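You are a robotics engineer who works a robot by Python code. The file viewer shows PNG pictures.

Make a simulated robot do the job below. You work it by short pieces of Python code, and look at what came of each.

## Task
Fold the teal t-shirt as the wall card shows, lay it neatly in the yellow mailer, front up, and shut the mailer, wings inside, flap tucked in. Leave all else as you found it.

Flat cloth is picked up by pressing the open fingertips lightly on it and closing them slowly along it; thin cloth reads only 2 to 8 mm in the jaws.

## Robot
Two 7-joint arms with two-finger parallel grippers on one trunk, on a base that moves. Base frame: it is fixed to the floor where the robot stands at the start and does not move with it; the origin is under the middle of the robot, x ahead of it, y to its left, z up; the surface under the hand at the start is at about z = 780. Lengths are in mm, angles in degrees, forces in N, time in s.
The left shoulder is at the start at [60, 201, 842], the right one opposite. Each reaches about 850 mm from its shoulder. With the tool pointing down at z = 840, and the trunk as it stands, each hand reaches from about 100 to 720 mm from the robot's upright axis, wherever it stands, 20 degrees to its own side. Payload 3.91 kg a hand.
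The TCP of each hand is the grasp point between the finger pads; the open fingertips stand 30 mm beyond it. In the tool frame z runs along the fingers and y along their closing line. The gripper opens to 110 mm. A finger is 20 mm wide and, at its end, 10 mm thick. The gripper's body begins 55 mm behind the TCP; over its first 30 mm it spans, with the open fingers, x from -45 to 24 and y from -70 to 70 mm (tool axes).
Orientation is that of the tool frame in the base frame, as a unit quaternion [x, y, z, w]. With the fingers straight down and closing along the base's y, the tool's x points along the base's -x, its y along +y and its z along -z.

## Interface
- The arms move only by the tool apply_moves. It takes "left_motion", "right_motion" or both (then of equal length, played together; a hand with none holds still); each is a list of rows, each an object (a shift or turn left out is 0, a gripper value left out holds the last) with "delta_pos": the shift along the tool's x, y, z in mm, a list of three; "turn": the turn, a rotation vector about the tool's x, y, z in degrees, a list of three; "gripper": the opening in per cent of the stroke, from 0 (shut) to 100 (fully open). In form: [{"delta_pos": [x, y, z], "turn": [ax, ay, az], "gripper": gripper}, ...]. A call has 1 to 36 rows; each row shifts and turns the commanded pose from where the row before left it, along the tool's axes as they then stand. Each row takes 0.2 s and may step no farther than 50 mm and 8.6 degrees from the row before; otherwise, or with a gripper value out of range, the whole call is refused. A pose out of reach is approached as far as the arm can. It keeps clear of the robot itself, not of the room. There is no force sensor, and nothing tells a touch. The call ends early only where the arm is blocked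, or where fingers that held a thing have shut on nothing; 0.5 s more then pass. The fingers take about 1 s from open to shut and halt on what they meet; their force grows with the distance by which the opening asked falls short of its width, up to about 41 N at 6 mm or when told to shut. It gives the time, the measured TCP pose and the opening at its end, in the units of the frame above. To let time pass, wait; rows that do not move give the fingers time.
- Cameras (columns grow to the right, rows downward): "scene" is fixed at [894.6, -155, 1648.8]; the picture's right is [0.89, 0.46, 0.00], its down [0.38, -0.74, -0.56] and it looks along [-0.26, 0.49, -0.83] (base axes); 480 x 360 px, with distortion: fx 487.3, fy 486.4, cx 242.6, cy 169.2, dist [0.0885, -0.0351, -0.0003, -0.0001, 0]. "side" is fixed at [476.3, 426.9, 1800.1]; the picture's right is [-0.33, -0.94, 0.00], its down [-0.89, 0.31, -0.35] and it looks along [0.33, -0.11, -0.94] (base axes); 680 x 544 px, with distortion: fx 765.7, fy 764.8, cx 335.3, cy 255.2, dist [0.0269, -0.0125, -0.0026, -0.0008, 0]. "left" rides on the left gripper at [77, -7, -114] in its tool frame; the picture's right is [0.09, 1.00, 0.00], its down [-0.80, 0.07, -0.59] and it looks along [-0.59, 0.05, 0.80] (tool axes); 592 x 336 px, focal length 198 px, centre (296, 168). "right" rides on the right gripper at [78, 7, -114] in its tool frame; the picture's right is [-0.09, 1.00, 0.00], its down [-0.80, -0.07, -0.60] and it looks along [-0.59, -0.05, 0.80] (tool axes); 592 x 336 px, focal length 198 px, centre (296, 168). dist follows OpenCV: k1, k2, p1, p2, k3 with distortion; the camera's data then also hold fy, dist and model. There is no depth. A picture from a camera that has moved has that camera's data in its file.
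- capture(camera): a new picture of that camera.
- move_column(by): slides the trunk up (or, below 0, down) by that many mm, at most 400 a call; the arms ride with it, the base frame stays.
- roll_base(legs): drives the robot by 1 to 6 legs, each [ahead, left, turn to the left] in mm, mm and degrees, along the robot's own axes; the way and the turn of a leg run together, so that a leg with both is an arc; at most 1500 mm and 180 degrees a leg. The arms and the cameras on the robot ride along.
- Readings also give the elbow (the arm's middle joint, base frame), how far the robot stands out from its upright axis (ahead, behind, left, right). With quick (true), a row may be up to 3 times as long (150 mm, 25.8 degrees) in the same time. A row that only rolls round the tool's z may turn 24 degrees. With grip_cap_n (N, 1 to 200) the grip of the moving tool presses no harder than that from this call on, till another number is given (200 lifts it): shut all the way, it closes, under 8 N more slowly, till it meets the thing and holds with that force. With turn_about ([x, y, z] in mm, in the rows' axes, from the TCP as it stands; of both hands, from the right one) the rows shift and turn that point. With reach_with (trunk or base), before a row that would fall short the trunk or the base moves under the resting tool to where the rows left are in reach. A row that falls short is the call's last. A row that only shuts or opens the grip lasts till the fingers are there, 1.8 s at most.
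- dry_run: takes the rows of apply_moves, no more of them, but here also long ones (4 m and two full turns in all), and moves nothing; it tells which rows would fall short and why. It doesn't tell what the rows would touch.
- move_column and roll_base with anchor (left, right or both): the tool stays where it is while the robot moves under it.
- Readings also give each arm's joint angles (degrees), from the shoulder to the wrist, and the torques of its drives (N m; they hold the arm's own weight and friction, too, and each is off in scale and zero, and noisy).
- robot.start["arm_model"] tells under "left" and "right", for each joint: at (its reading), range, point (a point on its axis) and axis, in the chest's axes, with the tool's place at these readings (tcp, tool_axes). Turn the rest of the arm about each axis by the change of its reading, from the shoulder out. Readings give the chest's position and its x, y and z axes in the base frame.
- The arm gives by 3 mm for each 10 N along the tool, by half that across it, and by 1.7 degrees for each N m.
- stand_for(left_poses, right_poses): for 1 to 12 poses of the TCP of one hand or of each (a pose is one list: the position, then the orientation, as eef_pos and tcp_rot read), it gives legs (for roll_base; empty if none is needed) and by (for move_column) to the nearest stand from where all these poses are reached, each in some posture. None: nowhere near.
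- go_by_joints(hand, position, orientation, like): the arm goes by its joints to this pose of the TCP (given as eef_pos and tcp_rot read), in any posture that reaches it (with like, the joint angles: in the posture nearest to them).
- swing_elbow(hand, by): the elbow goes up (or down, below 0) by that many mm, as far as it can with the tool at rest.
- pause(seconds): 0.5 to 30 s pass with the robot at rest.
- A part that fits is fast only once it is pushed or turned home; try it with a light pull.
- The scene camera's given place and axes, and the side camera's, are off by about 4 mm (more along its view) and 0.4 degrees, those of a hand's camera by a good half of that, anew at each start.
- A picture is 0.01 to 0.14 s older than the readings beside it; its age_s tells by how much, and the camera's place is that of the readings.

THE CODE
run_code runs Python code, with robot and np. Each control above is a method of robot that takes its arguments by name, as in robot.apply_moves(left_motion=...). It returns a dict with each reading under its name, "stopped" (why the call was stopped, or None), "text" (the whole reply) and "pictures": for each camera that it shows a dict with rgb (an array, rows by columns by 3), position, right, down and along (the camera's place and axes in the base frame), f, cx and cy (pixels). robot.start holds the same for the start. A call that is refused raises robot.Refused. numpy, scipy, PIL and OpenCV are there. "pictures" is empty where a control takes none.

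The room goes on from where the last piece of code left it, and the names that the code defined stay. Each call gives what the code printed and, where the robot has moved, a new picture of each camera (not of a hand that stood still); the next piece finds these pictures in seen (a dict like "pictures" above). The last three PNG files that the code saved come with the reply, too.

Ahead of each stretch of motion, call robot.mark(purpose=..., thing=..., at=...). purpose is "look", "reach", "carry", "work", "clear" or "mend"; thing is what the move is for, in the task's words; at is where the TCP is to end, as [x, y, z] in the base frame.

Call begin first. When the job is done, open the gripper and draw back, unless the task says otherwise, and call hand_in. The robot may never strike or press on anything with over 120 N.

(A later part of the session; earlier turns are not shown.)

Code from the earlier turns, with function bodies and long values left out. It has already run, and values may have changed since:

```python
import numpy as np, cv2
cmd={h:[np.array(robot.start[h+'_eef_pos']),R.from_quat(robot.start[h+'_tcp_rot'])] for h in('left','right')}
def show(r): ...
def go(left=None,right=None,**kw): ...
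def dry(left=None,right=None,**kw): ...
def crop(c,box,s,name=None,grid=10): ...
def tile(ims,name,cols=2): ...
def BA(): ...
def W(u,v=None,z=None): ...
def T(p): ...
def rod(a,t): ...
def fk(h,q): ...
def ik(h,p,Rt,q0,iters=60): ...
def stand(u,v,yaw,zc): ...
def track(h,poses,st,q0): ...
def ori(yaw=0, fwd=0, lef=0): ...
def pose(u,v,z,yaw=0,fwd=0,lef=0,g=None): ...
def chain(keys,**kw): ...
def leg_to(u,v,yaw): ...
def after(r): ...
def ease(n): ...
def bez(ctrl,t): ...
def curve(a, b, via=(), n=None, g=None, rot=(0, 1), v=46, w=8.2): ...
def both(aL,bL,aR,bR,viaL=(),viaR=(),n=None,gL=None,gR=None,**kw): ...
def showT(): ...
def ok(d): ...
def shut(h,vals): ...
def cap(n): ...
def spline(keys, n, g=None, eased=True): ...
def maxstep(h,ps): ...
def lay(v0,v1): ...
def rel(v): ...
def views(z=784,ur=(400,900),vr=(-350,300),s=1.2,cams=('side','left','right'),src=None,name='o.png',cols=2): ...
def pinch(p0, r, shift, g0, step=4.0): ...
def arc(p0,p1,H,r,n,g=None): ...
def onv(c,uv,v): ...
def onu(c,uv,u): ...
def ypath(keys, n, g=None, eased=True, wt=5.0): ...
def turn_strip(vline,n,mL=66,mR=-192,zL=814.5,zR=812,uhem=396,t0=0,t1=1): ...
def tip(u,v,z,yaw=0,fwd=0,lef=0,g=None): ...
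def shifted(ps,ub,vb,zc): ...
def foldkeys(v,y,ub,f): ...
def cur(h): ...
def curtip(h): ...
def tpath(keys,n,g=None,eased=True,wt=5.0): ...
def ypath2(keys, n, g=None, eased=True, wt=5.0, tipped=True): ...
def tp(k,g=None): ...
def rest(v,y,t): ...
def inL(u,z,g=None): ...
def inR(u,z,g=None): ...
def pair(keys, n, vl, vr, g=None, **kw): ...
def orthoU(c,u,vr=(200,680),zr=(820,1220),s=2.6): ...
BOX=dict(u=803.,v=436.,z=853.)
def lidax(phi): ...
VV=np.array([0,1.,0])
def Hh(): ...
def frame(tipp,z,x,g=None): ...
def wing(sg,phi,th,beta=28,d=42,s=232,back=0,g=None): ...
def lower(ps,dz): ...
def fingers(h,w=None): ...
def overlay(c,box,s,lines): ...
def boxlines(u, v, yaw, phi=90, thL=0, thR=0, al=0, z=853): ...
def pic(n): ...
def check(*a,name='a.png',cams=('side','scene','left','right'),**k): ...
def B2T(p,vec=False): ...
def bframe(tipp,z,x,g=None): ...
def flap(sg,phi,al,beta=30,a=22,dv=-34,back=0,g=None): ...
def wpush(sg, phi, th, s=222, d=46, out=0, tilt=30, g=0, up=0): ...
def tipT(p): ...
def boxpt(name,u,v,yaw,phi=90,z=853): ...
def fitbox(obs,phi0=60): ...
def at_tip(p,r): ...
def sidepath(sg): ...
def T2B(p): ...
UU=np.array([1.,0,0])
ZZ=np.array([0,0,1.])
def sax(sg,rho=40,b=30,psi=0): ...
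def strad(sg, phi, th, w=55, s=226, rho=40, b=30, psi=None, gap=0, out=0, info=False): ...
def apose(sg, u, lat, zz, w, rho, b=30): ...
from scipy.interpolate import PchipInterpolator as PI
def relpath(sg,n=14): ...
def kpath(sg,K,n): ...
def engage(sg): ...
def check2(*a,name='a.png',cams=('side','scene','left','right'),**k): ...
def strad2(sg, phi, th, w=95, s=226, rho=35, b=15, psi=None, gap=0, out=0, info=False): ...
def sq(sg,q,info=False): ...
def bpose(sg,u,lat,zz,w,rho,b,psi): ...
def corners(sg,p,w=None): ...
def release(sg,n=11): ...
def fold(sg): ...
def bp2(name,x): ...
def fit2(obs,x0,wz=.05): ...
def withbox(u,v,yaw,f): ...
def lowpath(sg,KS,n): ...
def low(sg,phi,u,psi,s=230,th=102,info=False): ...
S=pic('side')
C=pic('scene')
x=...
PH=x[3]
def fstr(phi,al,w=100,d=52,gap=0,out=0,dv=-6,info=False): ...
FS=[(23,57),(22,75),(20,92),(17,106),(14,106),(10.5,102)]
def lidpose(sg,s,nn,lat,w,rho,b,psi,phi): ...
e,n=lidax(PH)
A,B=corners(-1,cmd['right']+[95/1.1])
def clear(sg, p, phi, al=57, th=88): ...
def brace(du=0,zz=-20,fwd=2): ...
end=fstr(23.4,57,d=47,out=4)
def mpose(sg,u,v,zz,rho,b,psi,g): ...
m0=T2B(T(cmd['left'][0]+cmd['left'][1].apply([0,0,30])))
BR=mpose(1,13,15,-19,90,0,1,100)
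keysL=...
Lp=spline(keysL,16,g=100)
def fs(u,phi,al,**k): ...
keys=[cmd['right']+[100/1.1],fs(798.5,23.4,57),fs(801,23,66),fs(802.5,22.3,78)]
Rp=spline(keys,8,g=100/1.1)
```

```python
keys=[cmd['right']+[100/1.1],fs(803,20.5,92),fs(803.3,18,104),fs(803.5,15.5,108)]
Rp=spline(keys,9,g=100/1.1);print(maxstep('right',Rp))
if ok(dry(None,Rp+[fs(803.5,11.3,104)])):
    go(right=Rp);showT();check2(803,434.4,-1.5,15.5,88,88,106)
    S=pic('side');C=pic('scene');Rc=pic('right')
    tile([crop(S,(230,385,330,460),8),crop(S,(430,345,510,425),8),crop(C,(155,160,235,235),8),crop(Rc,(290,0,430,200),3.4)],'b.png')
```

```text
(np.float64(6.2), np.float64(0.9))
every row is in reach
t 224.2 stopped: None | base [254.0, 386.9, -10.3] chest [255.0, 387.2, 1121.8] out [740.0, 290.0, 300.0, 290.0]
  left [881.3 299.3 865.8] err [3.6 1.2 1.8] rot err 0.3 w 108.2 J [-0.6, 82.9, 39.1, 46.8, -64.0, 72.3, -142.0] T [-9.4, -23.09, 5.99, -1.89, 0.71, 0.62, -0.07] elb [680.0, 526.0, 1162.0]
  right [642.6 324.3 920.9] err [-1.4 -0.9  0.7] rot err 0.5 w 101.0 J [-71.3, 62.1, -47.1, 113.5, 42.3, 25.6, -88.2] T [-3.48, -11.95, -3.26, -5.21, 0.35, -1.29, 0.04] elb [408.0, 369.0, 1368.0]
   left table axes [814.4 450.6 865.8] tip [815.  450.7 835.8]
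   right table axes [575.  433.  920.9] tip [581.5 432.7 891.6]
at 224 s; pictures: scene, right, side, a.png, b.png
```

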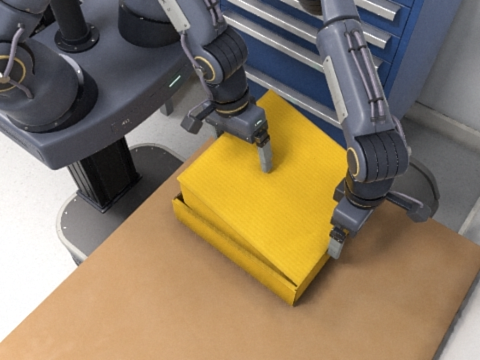

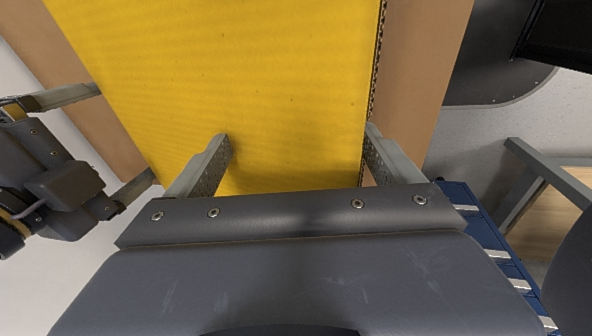

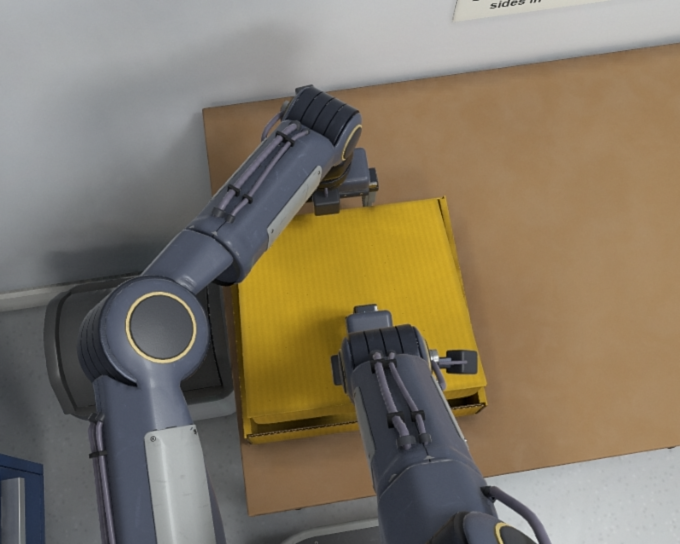

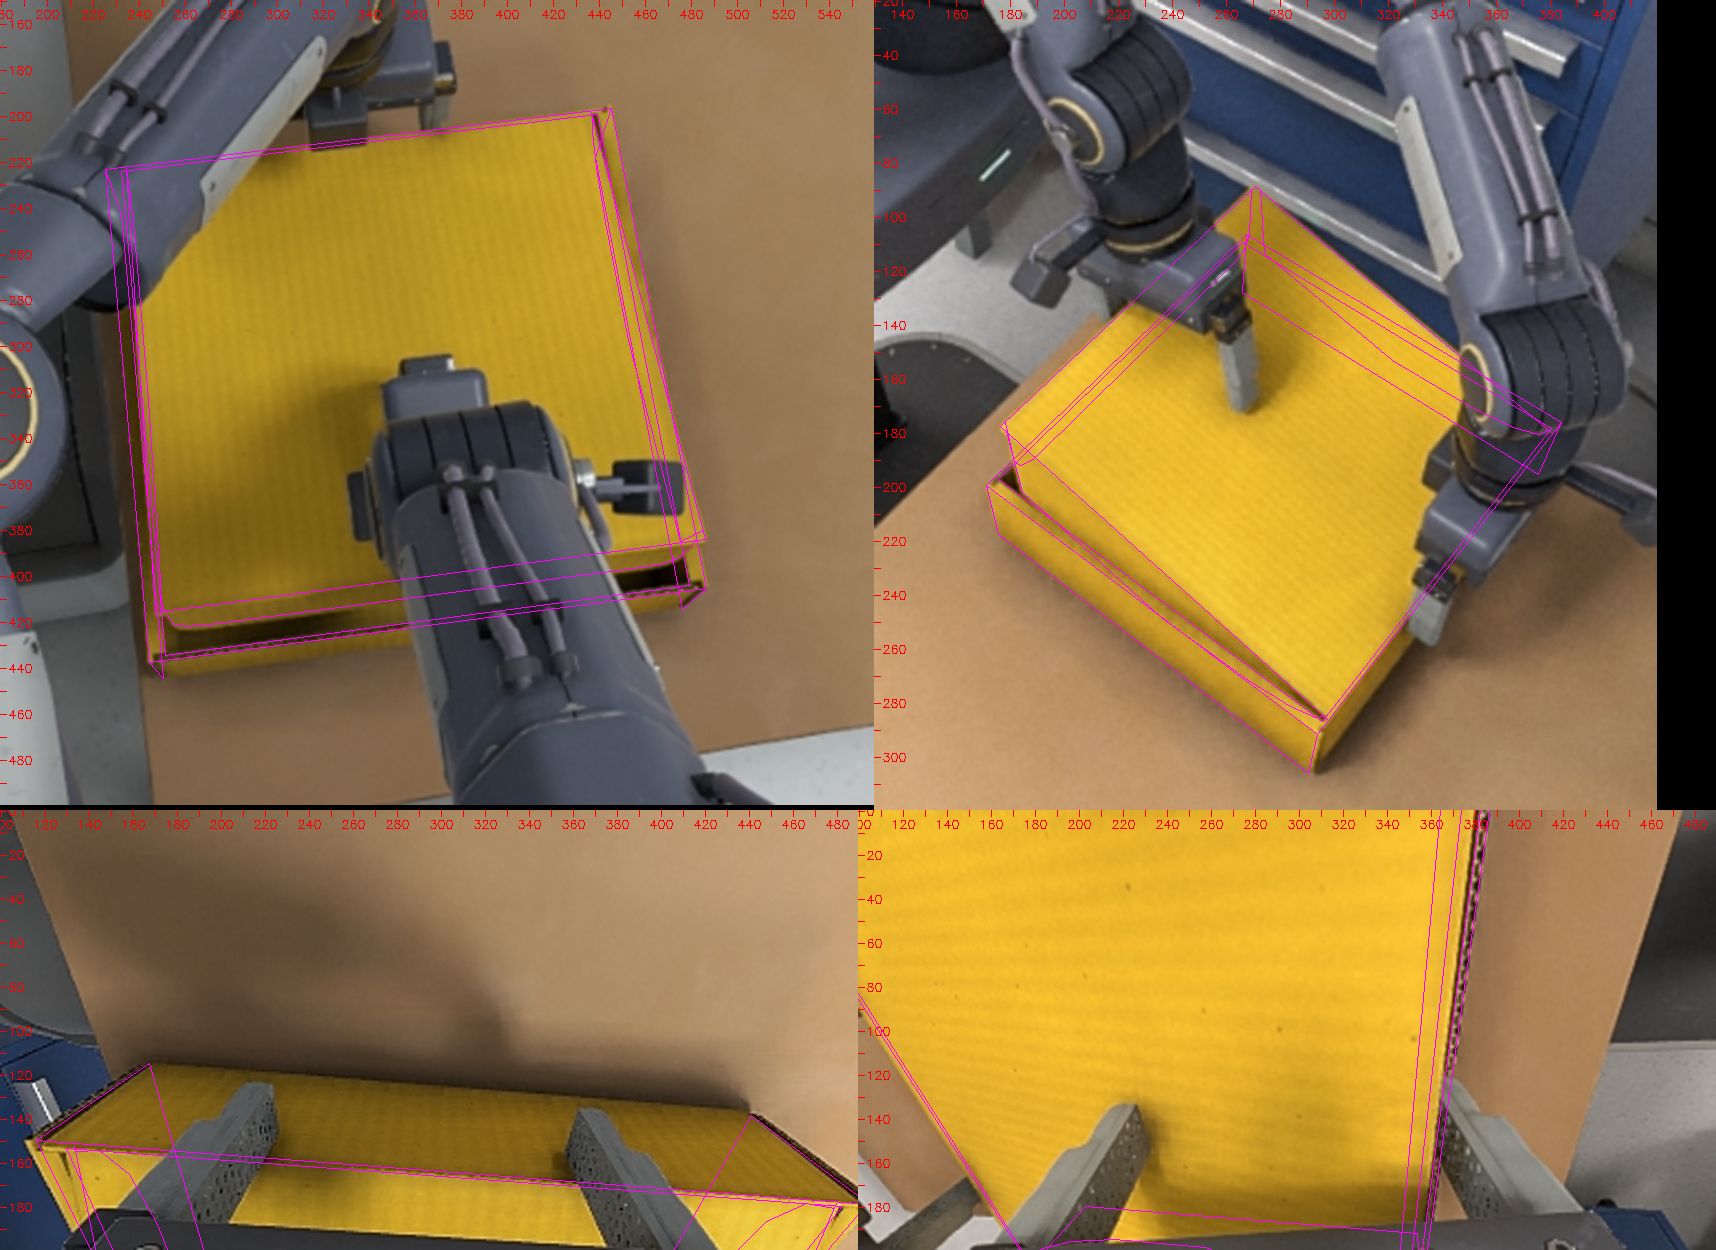

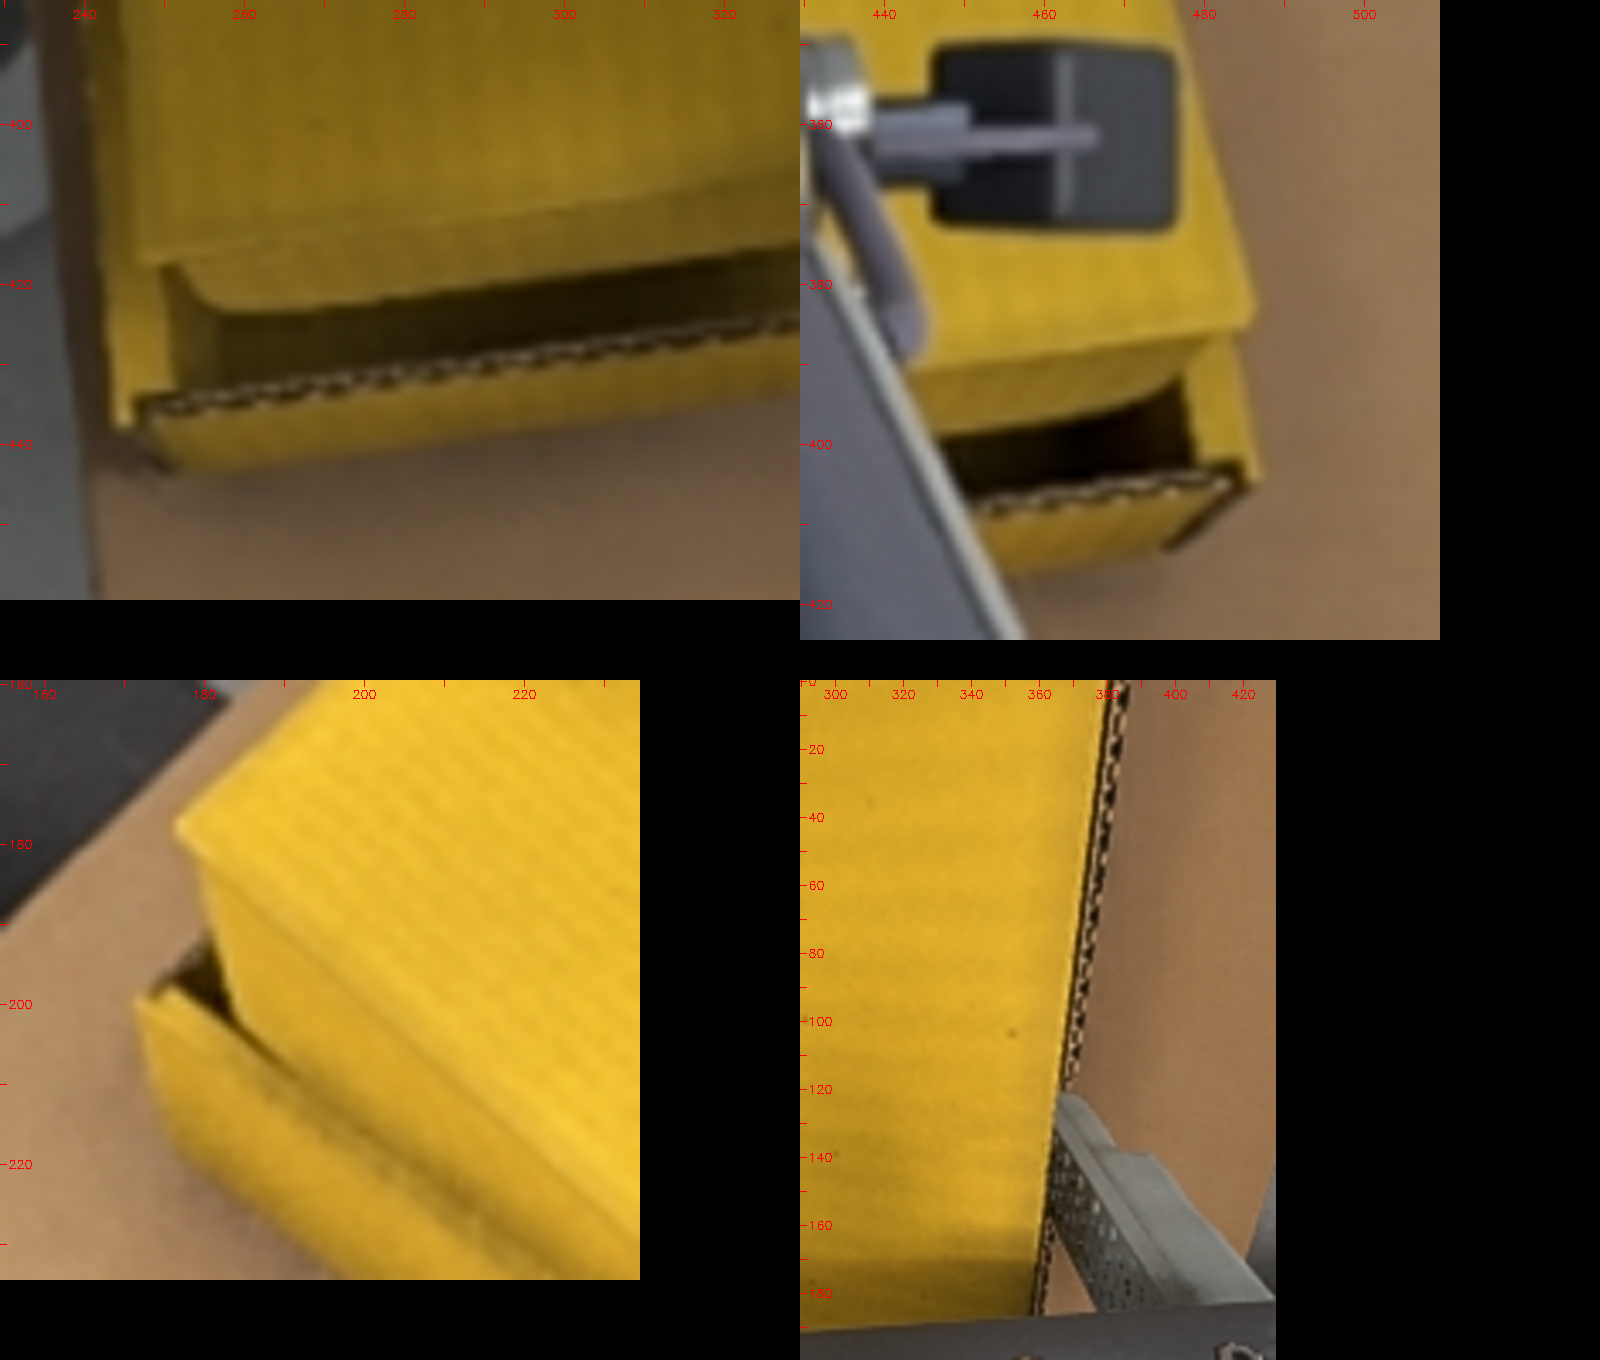

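```python
BOX.update(u=803.3,v=434.4,yaw=-1.5)
def fanch(phi,sF,w,fwd,dv=-6,dz=0):
    e,n=lidax(phi);F=sF*e-1.5*n+dv*VV+dz*ZZ;b=np.radians(fwd)
    y=-np.cos(b)*UU-np.sin(b)*ZZ;z=np.sin(b)*UU-np.cos(b)*ZZ
    return bframe(F+w/2*y,z,-VV,w/1.1)
fstr(11.3,104,d=48,info=True)
P1=spline([cmd['right']+[100/1.1],fs(803.5,13,106),fs(803.5,11.3,104)],5,g=100/1.1)
K=np.array([(11.3,185.3,100,18.2),(10.9,186,107,14),(9.6,187,110,8),(5,187,110,7),(-.3,187,110,7)])
P2=[fanch(*k) for k in PI([0,.18,.42,.7,1],K)(np.clip(ease(14),0,1))]
P2=[p[:2]+(min(100,p[2]+4),) for p in P2]
Rp=P1+P2;print(maxstep('right',Rp))
for i,p in enumerate(Rp):
    w=Rp[max(i-2,0)][2]*1.1
    print(i,[np.round(T2B(T(p[0]+p[1].apply([0,w/2+k,30])))[[0,2]],1) for k in(0,10)])
if ok(dry(None,Rp)):
    go(right=Rp);showT();check2(803,434.4,-1.5,0,88,88,90)
```

```text
phi 11.3 al 104 fwd 17.7 F s 182 | G u -273.8 z 6.8, outer edge u -283.3 z 3.8 | flap tip u -271.4 z -12.1
(np.float64(5.3), np.float64(2.5))
0 [array([-269.6,   23.8]), array([-279.4,   21.5])]
1 [array([-270.6,   19.3]), array([-280.3,   16.7])]
2 [array([-271.8,   14.2]), array([-281.4,   11.5])]
3 [array([-272.9,    9.7]), array([-282.4,    6.8])]
4 [array([-273.6,    6.8]), array([-283.1,    3.8])]
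5 [array([-278. ,    7.6]), array([-287.6,    4.7])]
6 [array([-280.1,    9.1]), array([-289.7,    6.4])]
7 [array([-285.4,   10.2]), array([-295. ,    7.8])]
8 [array([-288.7,   12.8]), array([-298.4,   10.6])]
9 [array([-291.5,   16. ]), array([-301.4,   14.3])]
10 [array([-293. ,   17.5]), array([-302.9,   16.1])]
11 [array([-293.7,   15.1]), array([-303.6,   13.8])]
12 [array([-294.5,   10.7]), array([-304.5,    9.4])]
13 [array([-295.2,    5.6]), array([-305.1,    4.4])]
14 [array([-295.6,    0.9]), array([-305.6,   -0.3])]
15 [array([-295.9,   -3.4]), array([-305.8,   -4.6])]
16 [array([-296.1,   -7.3]), array([-306. ,   -8.5])]
17 [array([-296.2,  -10.5]), array([-306.1,  -11.7])]
18 [array([-296.2,  -12.9]), array([-306.1,  -14.1])]
every row is in reach
t 228.3 stopped: None | base [254.0, 386.9, -10.3] chest [255.1, 387.2, 1121.8] out [730.0, 290.0, 300.0, 300.0]
  left [879.8 299.5 865.5] err [2.1 1.4 1.5] rot err 0.3 w 108.2 J [-0.5, 82.8, 39.0, 47.2, -63.9, 72.3, -141.8] T [-8.53, -24.93, 5.89, -4.11, 0.0, -0.17, -0.11] elb [680.0, 526.0, 1163.0]
  right [625.9 328.2 878.3] err [-0.3 -0.9  1.7] rot err 0.3 w 109.0 J [-65.7, 65.8, -40.8, 112.8, 44.8, 24.1, -90.2] T [-3.05, -11.3, -1.17, -2.76, 0.25, -0.05, 0.0] elb [439.0, 368.0, 1349.0]
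   left table axes [812.9 450.6 865.5] tip [813.4 450.7 835.5]
   right table axes [557.9 433.9 878.3] tip [561.6 433.6 848.5]
at 228 s; pictures: scene, right, side, a.png
```

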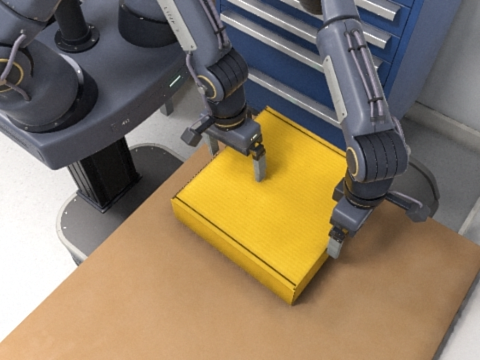

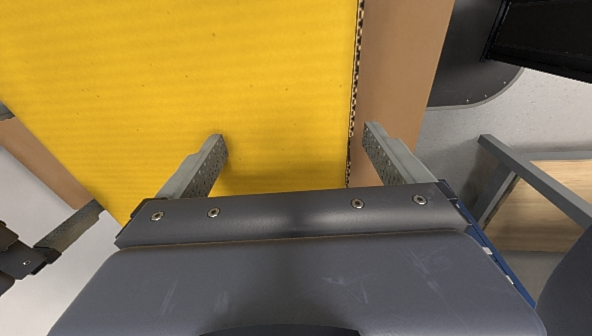

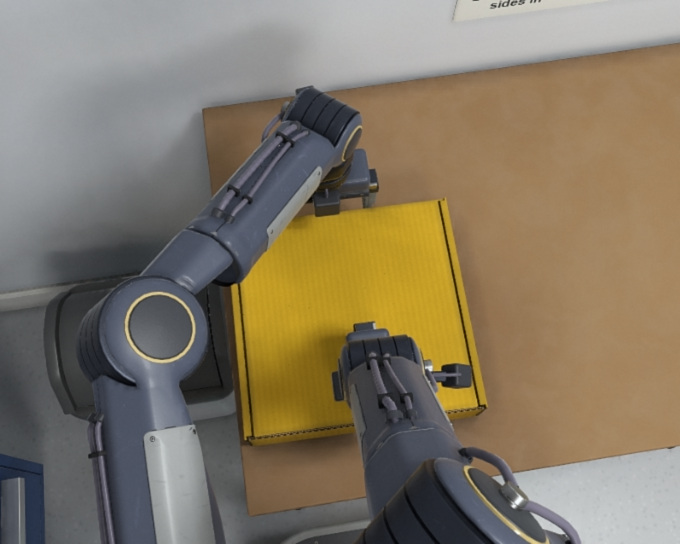

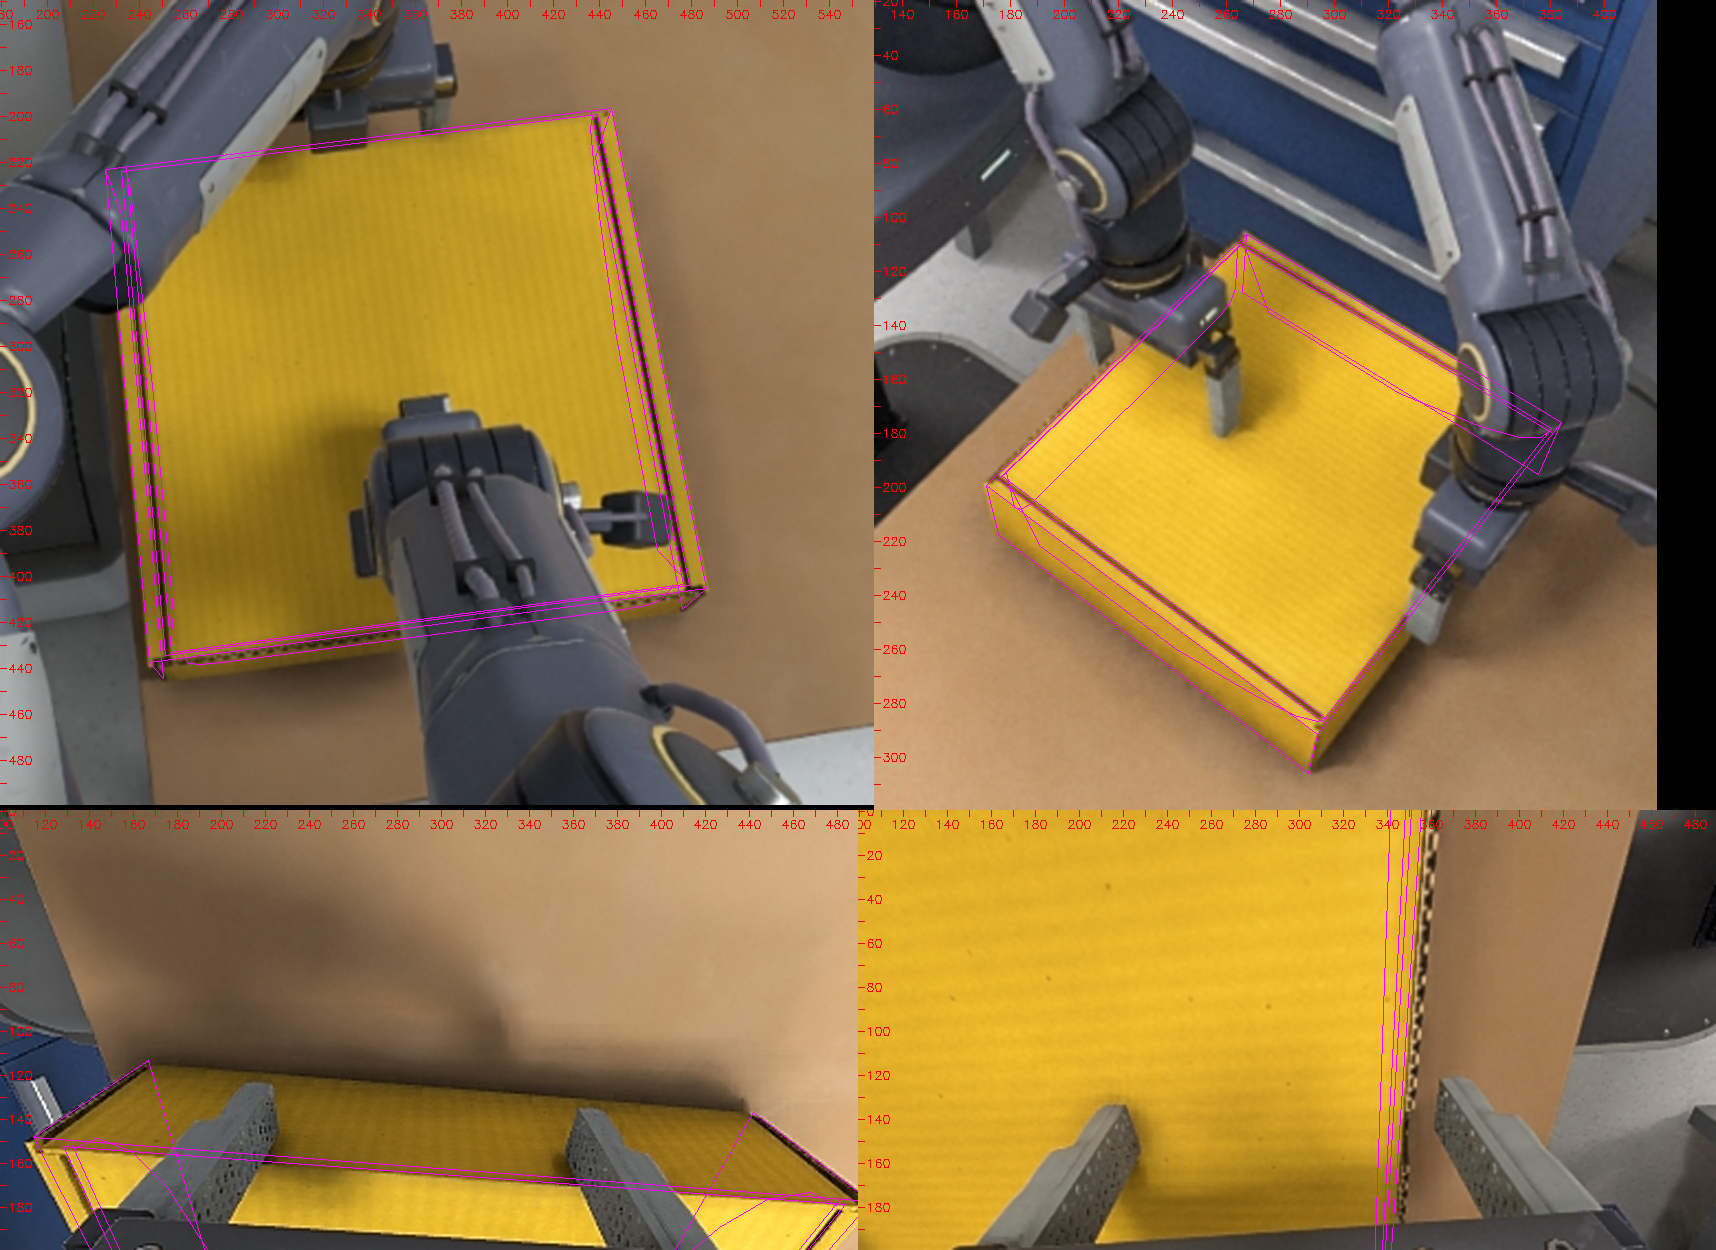

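```python
S=pic('side');C=pic('scene');Rc=pic('right');Lc=pic('left')
tile([crop(S,(230,385,330,460),8),crop(S,(430,360,510,435),8),crop(C,(160,170,240,245),8),crop(C,(225,90,305,165),8),crop(C,(250,240,330,315),8),crop(Rc,(300,0,420,200),3)],'b.png',3)
```

```text
at 228 s; pictures: none, as the robot has not moved
```

View b.png

```text
The path b.png is not an absolute path, it should start with `/`. Maybe you meant /b.png?
```

```python
import os
tile([crop(S,(230,385,330,460),7),crop(S,(430,360,510,435),7),crop(C,(160,170,240,245),7),crop(C,(225,90,305,165),7),crop(C,(250,240,330,315),7),crop(Rc,(300,0,420,200),2.6)],'close1.png',3)
print(os.getcwd(),[f for f in os.listdir('.') if f.endswith('.png')][-5:])
```

```text
/workdir/runs/start0 ['o2.png', 'o.png', 'side.png', 'b.png', 'right.png']
at 228 s; pictures: none, as the robot has not moved
```

View /workdir/runs/start0/close1.png

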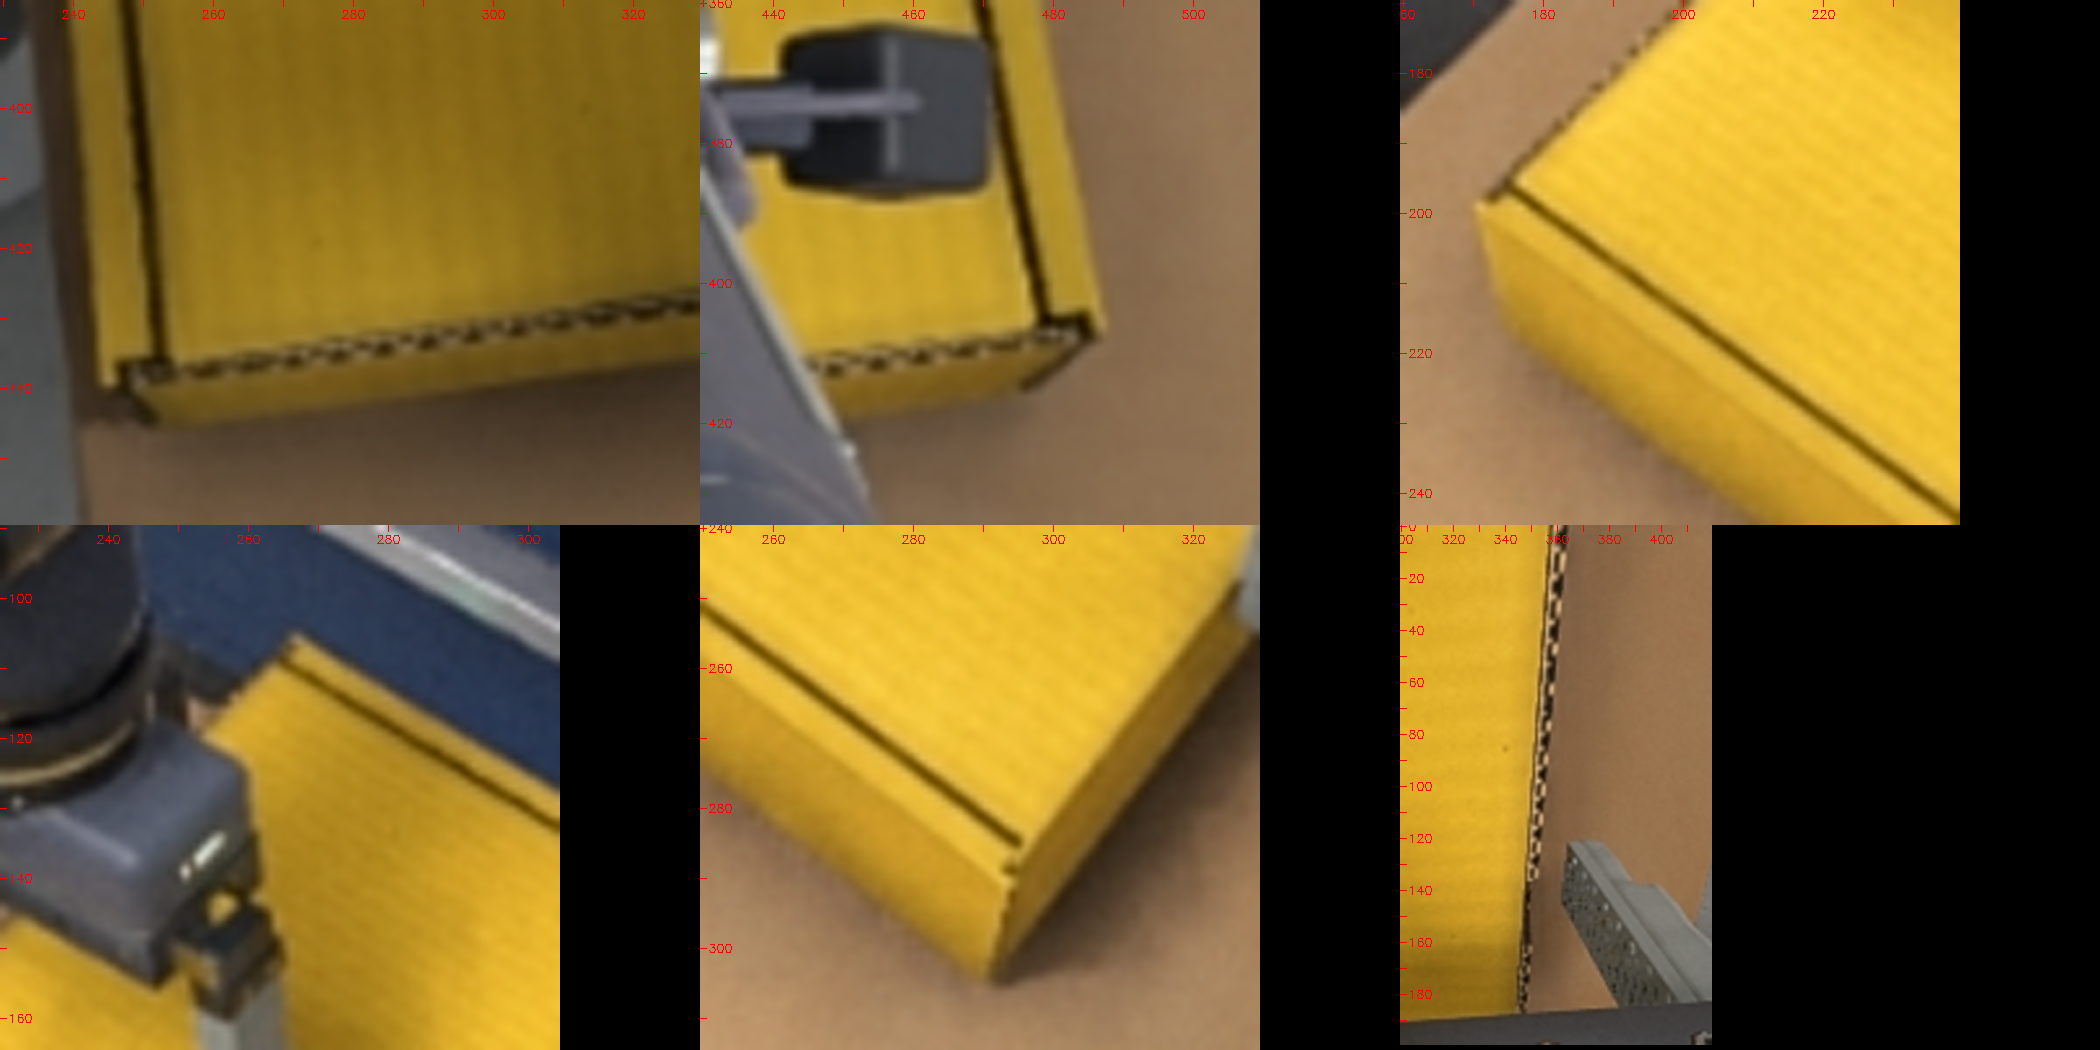

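```python
import time
print([(f,round(time.time()-os.path.getmtime(f))) for f in os.listdir('.') if f.endswith('.png')])
```

```text
[('o3.png', 4304), ('a.png', 30), ('c.png', 3784), ('scene.png', 4027), ('o1.png', 3950), ('card.png', 4229), ('close1.png', 8), ('left.png', 4331), ('o2.png', 3949), ('o.png', 1731), ('side.png', 4027), ('b.png', 17), ('right.png', 4229)]
at 228 s; pictures: none, as the robot has not moved
```

```python
pr=[fanch(-.3,187,110,7,dz=d) for d in(-1.5,-3,-3.5,-3.5)]
Rk=[pr[-1],mpose(-1,-242,-8,40,0,0,7,100),mpose(-1,-235,-60,120,0,3,5,100),mpose(-1,-215,-170,160,0,6,3,100)]
Rp=spline(Rk,14,g=100)
Lk=[cmd['left']+[100],mpose(1,22,17,25,88,0,2,100),mpose(1,-10,70,115,75,2,3,100),mpose(1,-110,180,165,55,5,3,100)]
Lp=spline(Lk,14,g=100);print(maxstep('left',Lp),maxstep('right',pr+Rp))
for l in Lp[:6]: print(np.round(T2B(tipT(l))))
if ok(dry([cmd['left']+[None]]*4+Lp,pr+Rp)):
    robot.mark(purpose='work',thing='yellow mailer: press the lid home',at=list(pr[-1][0]))
    go(right=pr)
    robot.mark(purpose='clear',thing='yellow mailer',at=list(Rp[-1][0]))
    go(Lp,Rp);showT();check2(803,434.4,-1.5,0,88,88,90,cams=('side','scene'))
```

```text
(np.float64(30.2), np.float64(3.6)) (np.float64(25.8), np.float64(0.9))
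[14. 16. -6.]
[20. 17. 12.]
[22. 17. 32.]
[18. 24. 54.]
[11. 37. 78.]
[  0.  54. 100.]
every row is in reach
t 229.2 stopped: None | base [254.0, 386.9, -10.3] chest [255.0, 387.2, 1121.9] out [730.0, 290.0, 300.0, 300.0]
  left [879.8 299.4 865.5] err [2.1 1.3 1.5] rot err 0.3 w 108.2 J [-0.5, 82.8, 39.0, 47.1, -63.9, 72.3, -141.9] T [-8.26, -25.01, 5.88, -4.2, -0.04, -0.16, -0.11] elb [680.0, 526.0, 1163.0]
  right [625.9 328.2 875.5] err [-0.3 -0.9  2.4] rot err 0.4 w 109.0 J [-65.4, 66.0, -40.3, 112.8, 45.0, 23.4, -90.4] T [-3.28, -11.0, -1.22, -2.19, 0.3, 0.12, -0.04] elb [441.0, 368.0, 1347.0]
t 233.0 stopped: None | base [254.0, 386.9, -10.3] chest [254.9, 387.3, 1121.4] out [600.0, 290.0, 470.0, 300.0]
  left [ 795.7  487.6 1049.3] err [0.4 0.9 1.5] rot err 0.4 w 108.2 J [27.9, 40.4, 49.6, 89.3, -48.3, 70.9, -112.3] T [-5.73, -18.3, 7.14, -5.57, 0.05, -0.27, -0.1] elb [571.0, 721.0, 1328.0]
  right [ 620.2  159.7 1043.8] err [-0.2  0.   1. ] rot err 0.2 w 109.0 J [-62.5, 33.9, -67.2, 114.5, 22.4, 49.4, -103.3] T [-3.15, -5.51, -0.34, -5.94, 0.32, 0.09, 0.04] elb [372.0, 223.0, 1442.0]
   left table axes [ 696.8  620.8 1049.3] tip [ 698.4  618.2 1019.5]
   right table axes [ 582.1  267.  1043.8] tip [ 583.8  270.  1014. ]
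at 233 s; pictures: scene, right, left, side, a.png
```

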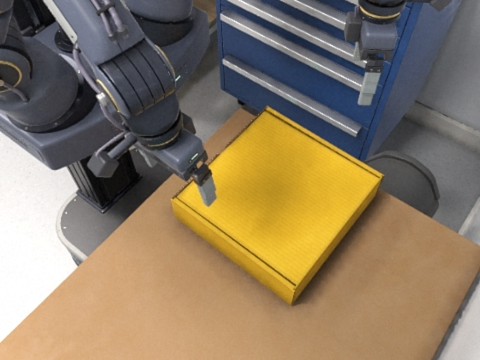

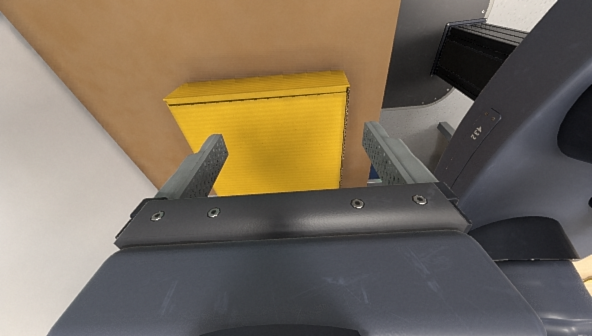

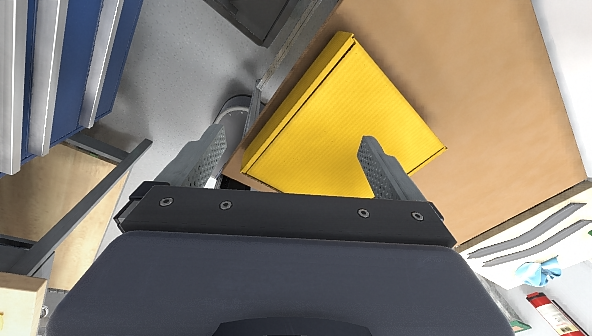

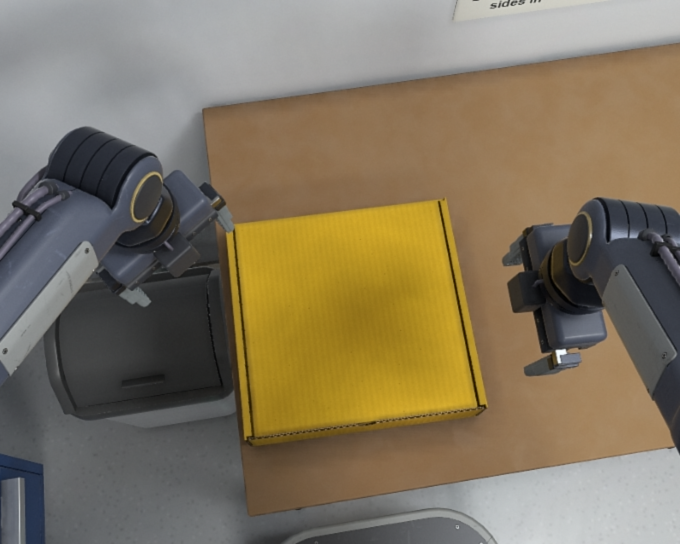

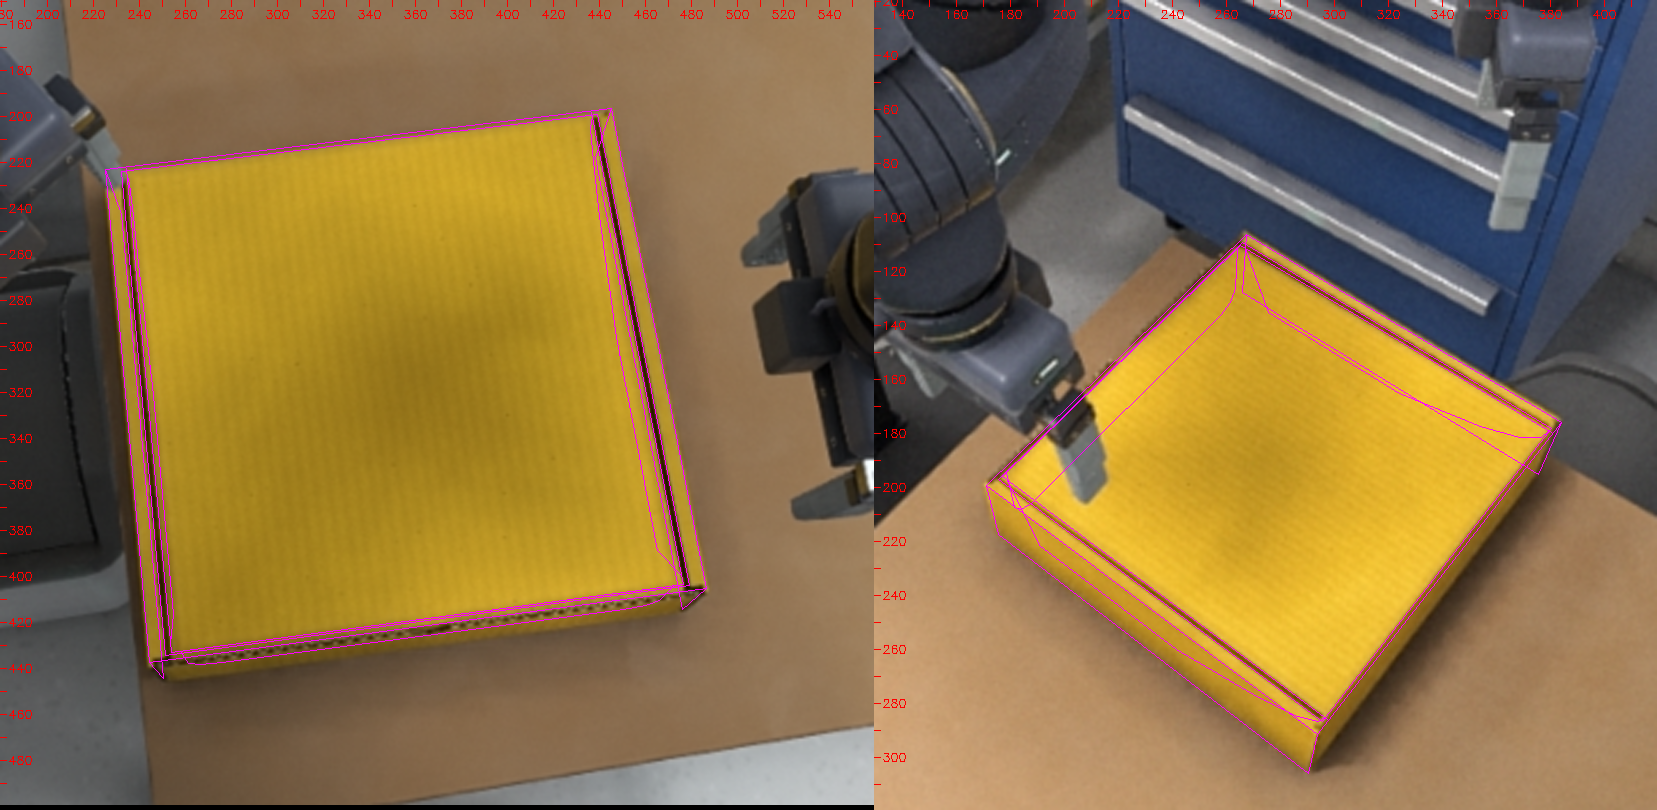

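```python
R0=cap('right');robot.pause(seconds=10)
S=pic('side');C=pic('scene');R1=cap('right')
st=robot.start['pictures']
tile([st['side']['rgb'],S['rgb'],st['scene']['rgb'],C['rgb']],'fin1.png')
tile([crop(R0,(290,50,390,200),4),crop(R1,(290,50,390,200),4),crop(S,(235,390,500,455),3.4)],'fin2.png',2)
x=fitbox([(S,'RR',(445.3,197.5)),(S,'FL',(244.2,439.5)),(S,'FR',(487,407)),(C,'RRb',(291,305))],0)
```

```text
u 801.3 v 435.4 yaw -1.35 phi 0.0 res [-0.6  0.4  0.3 -0.2 -0.3 -0.6 -1.  -0.   0. ]
at 243 s; pictures: scene, side, fin1.png, fin2.png
```

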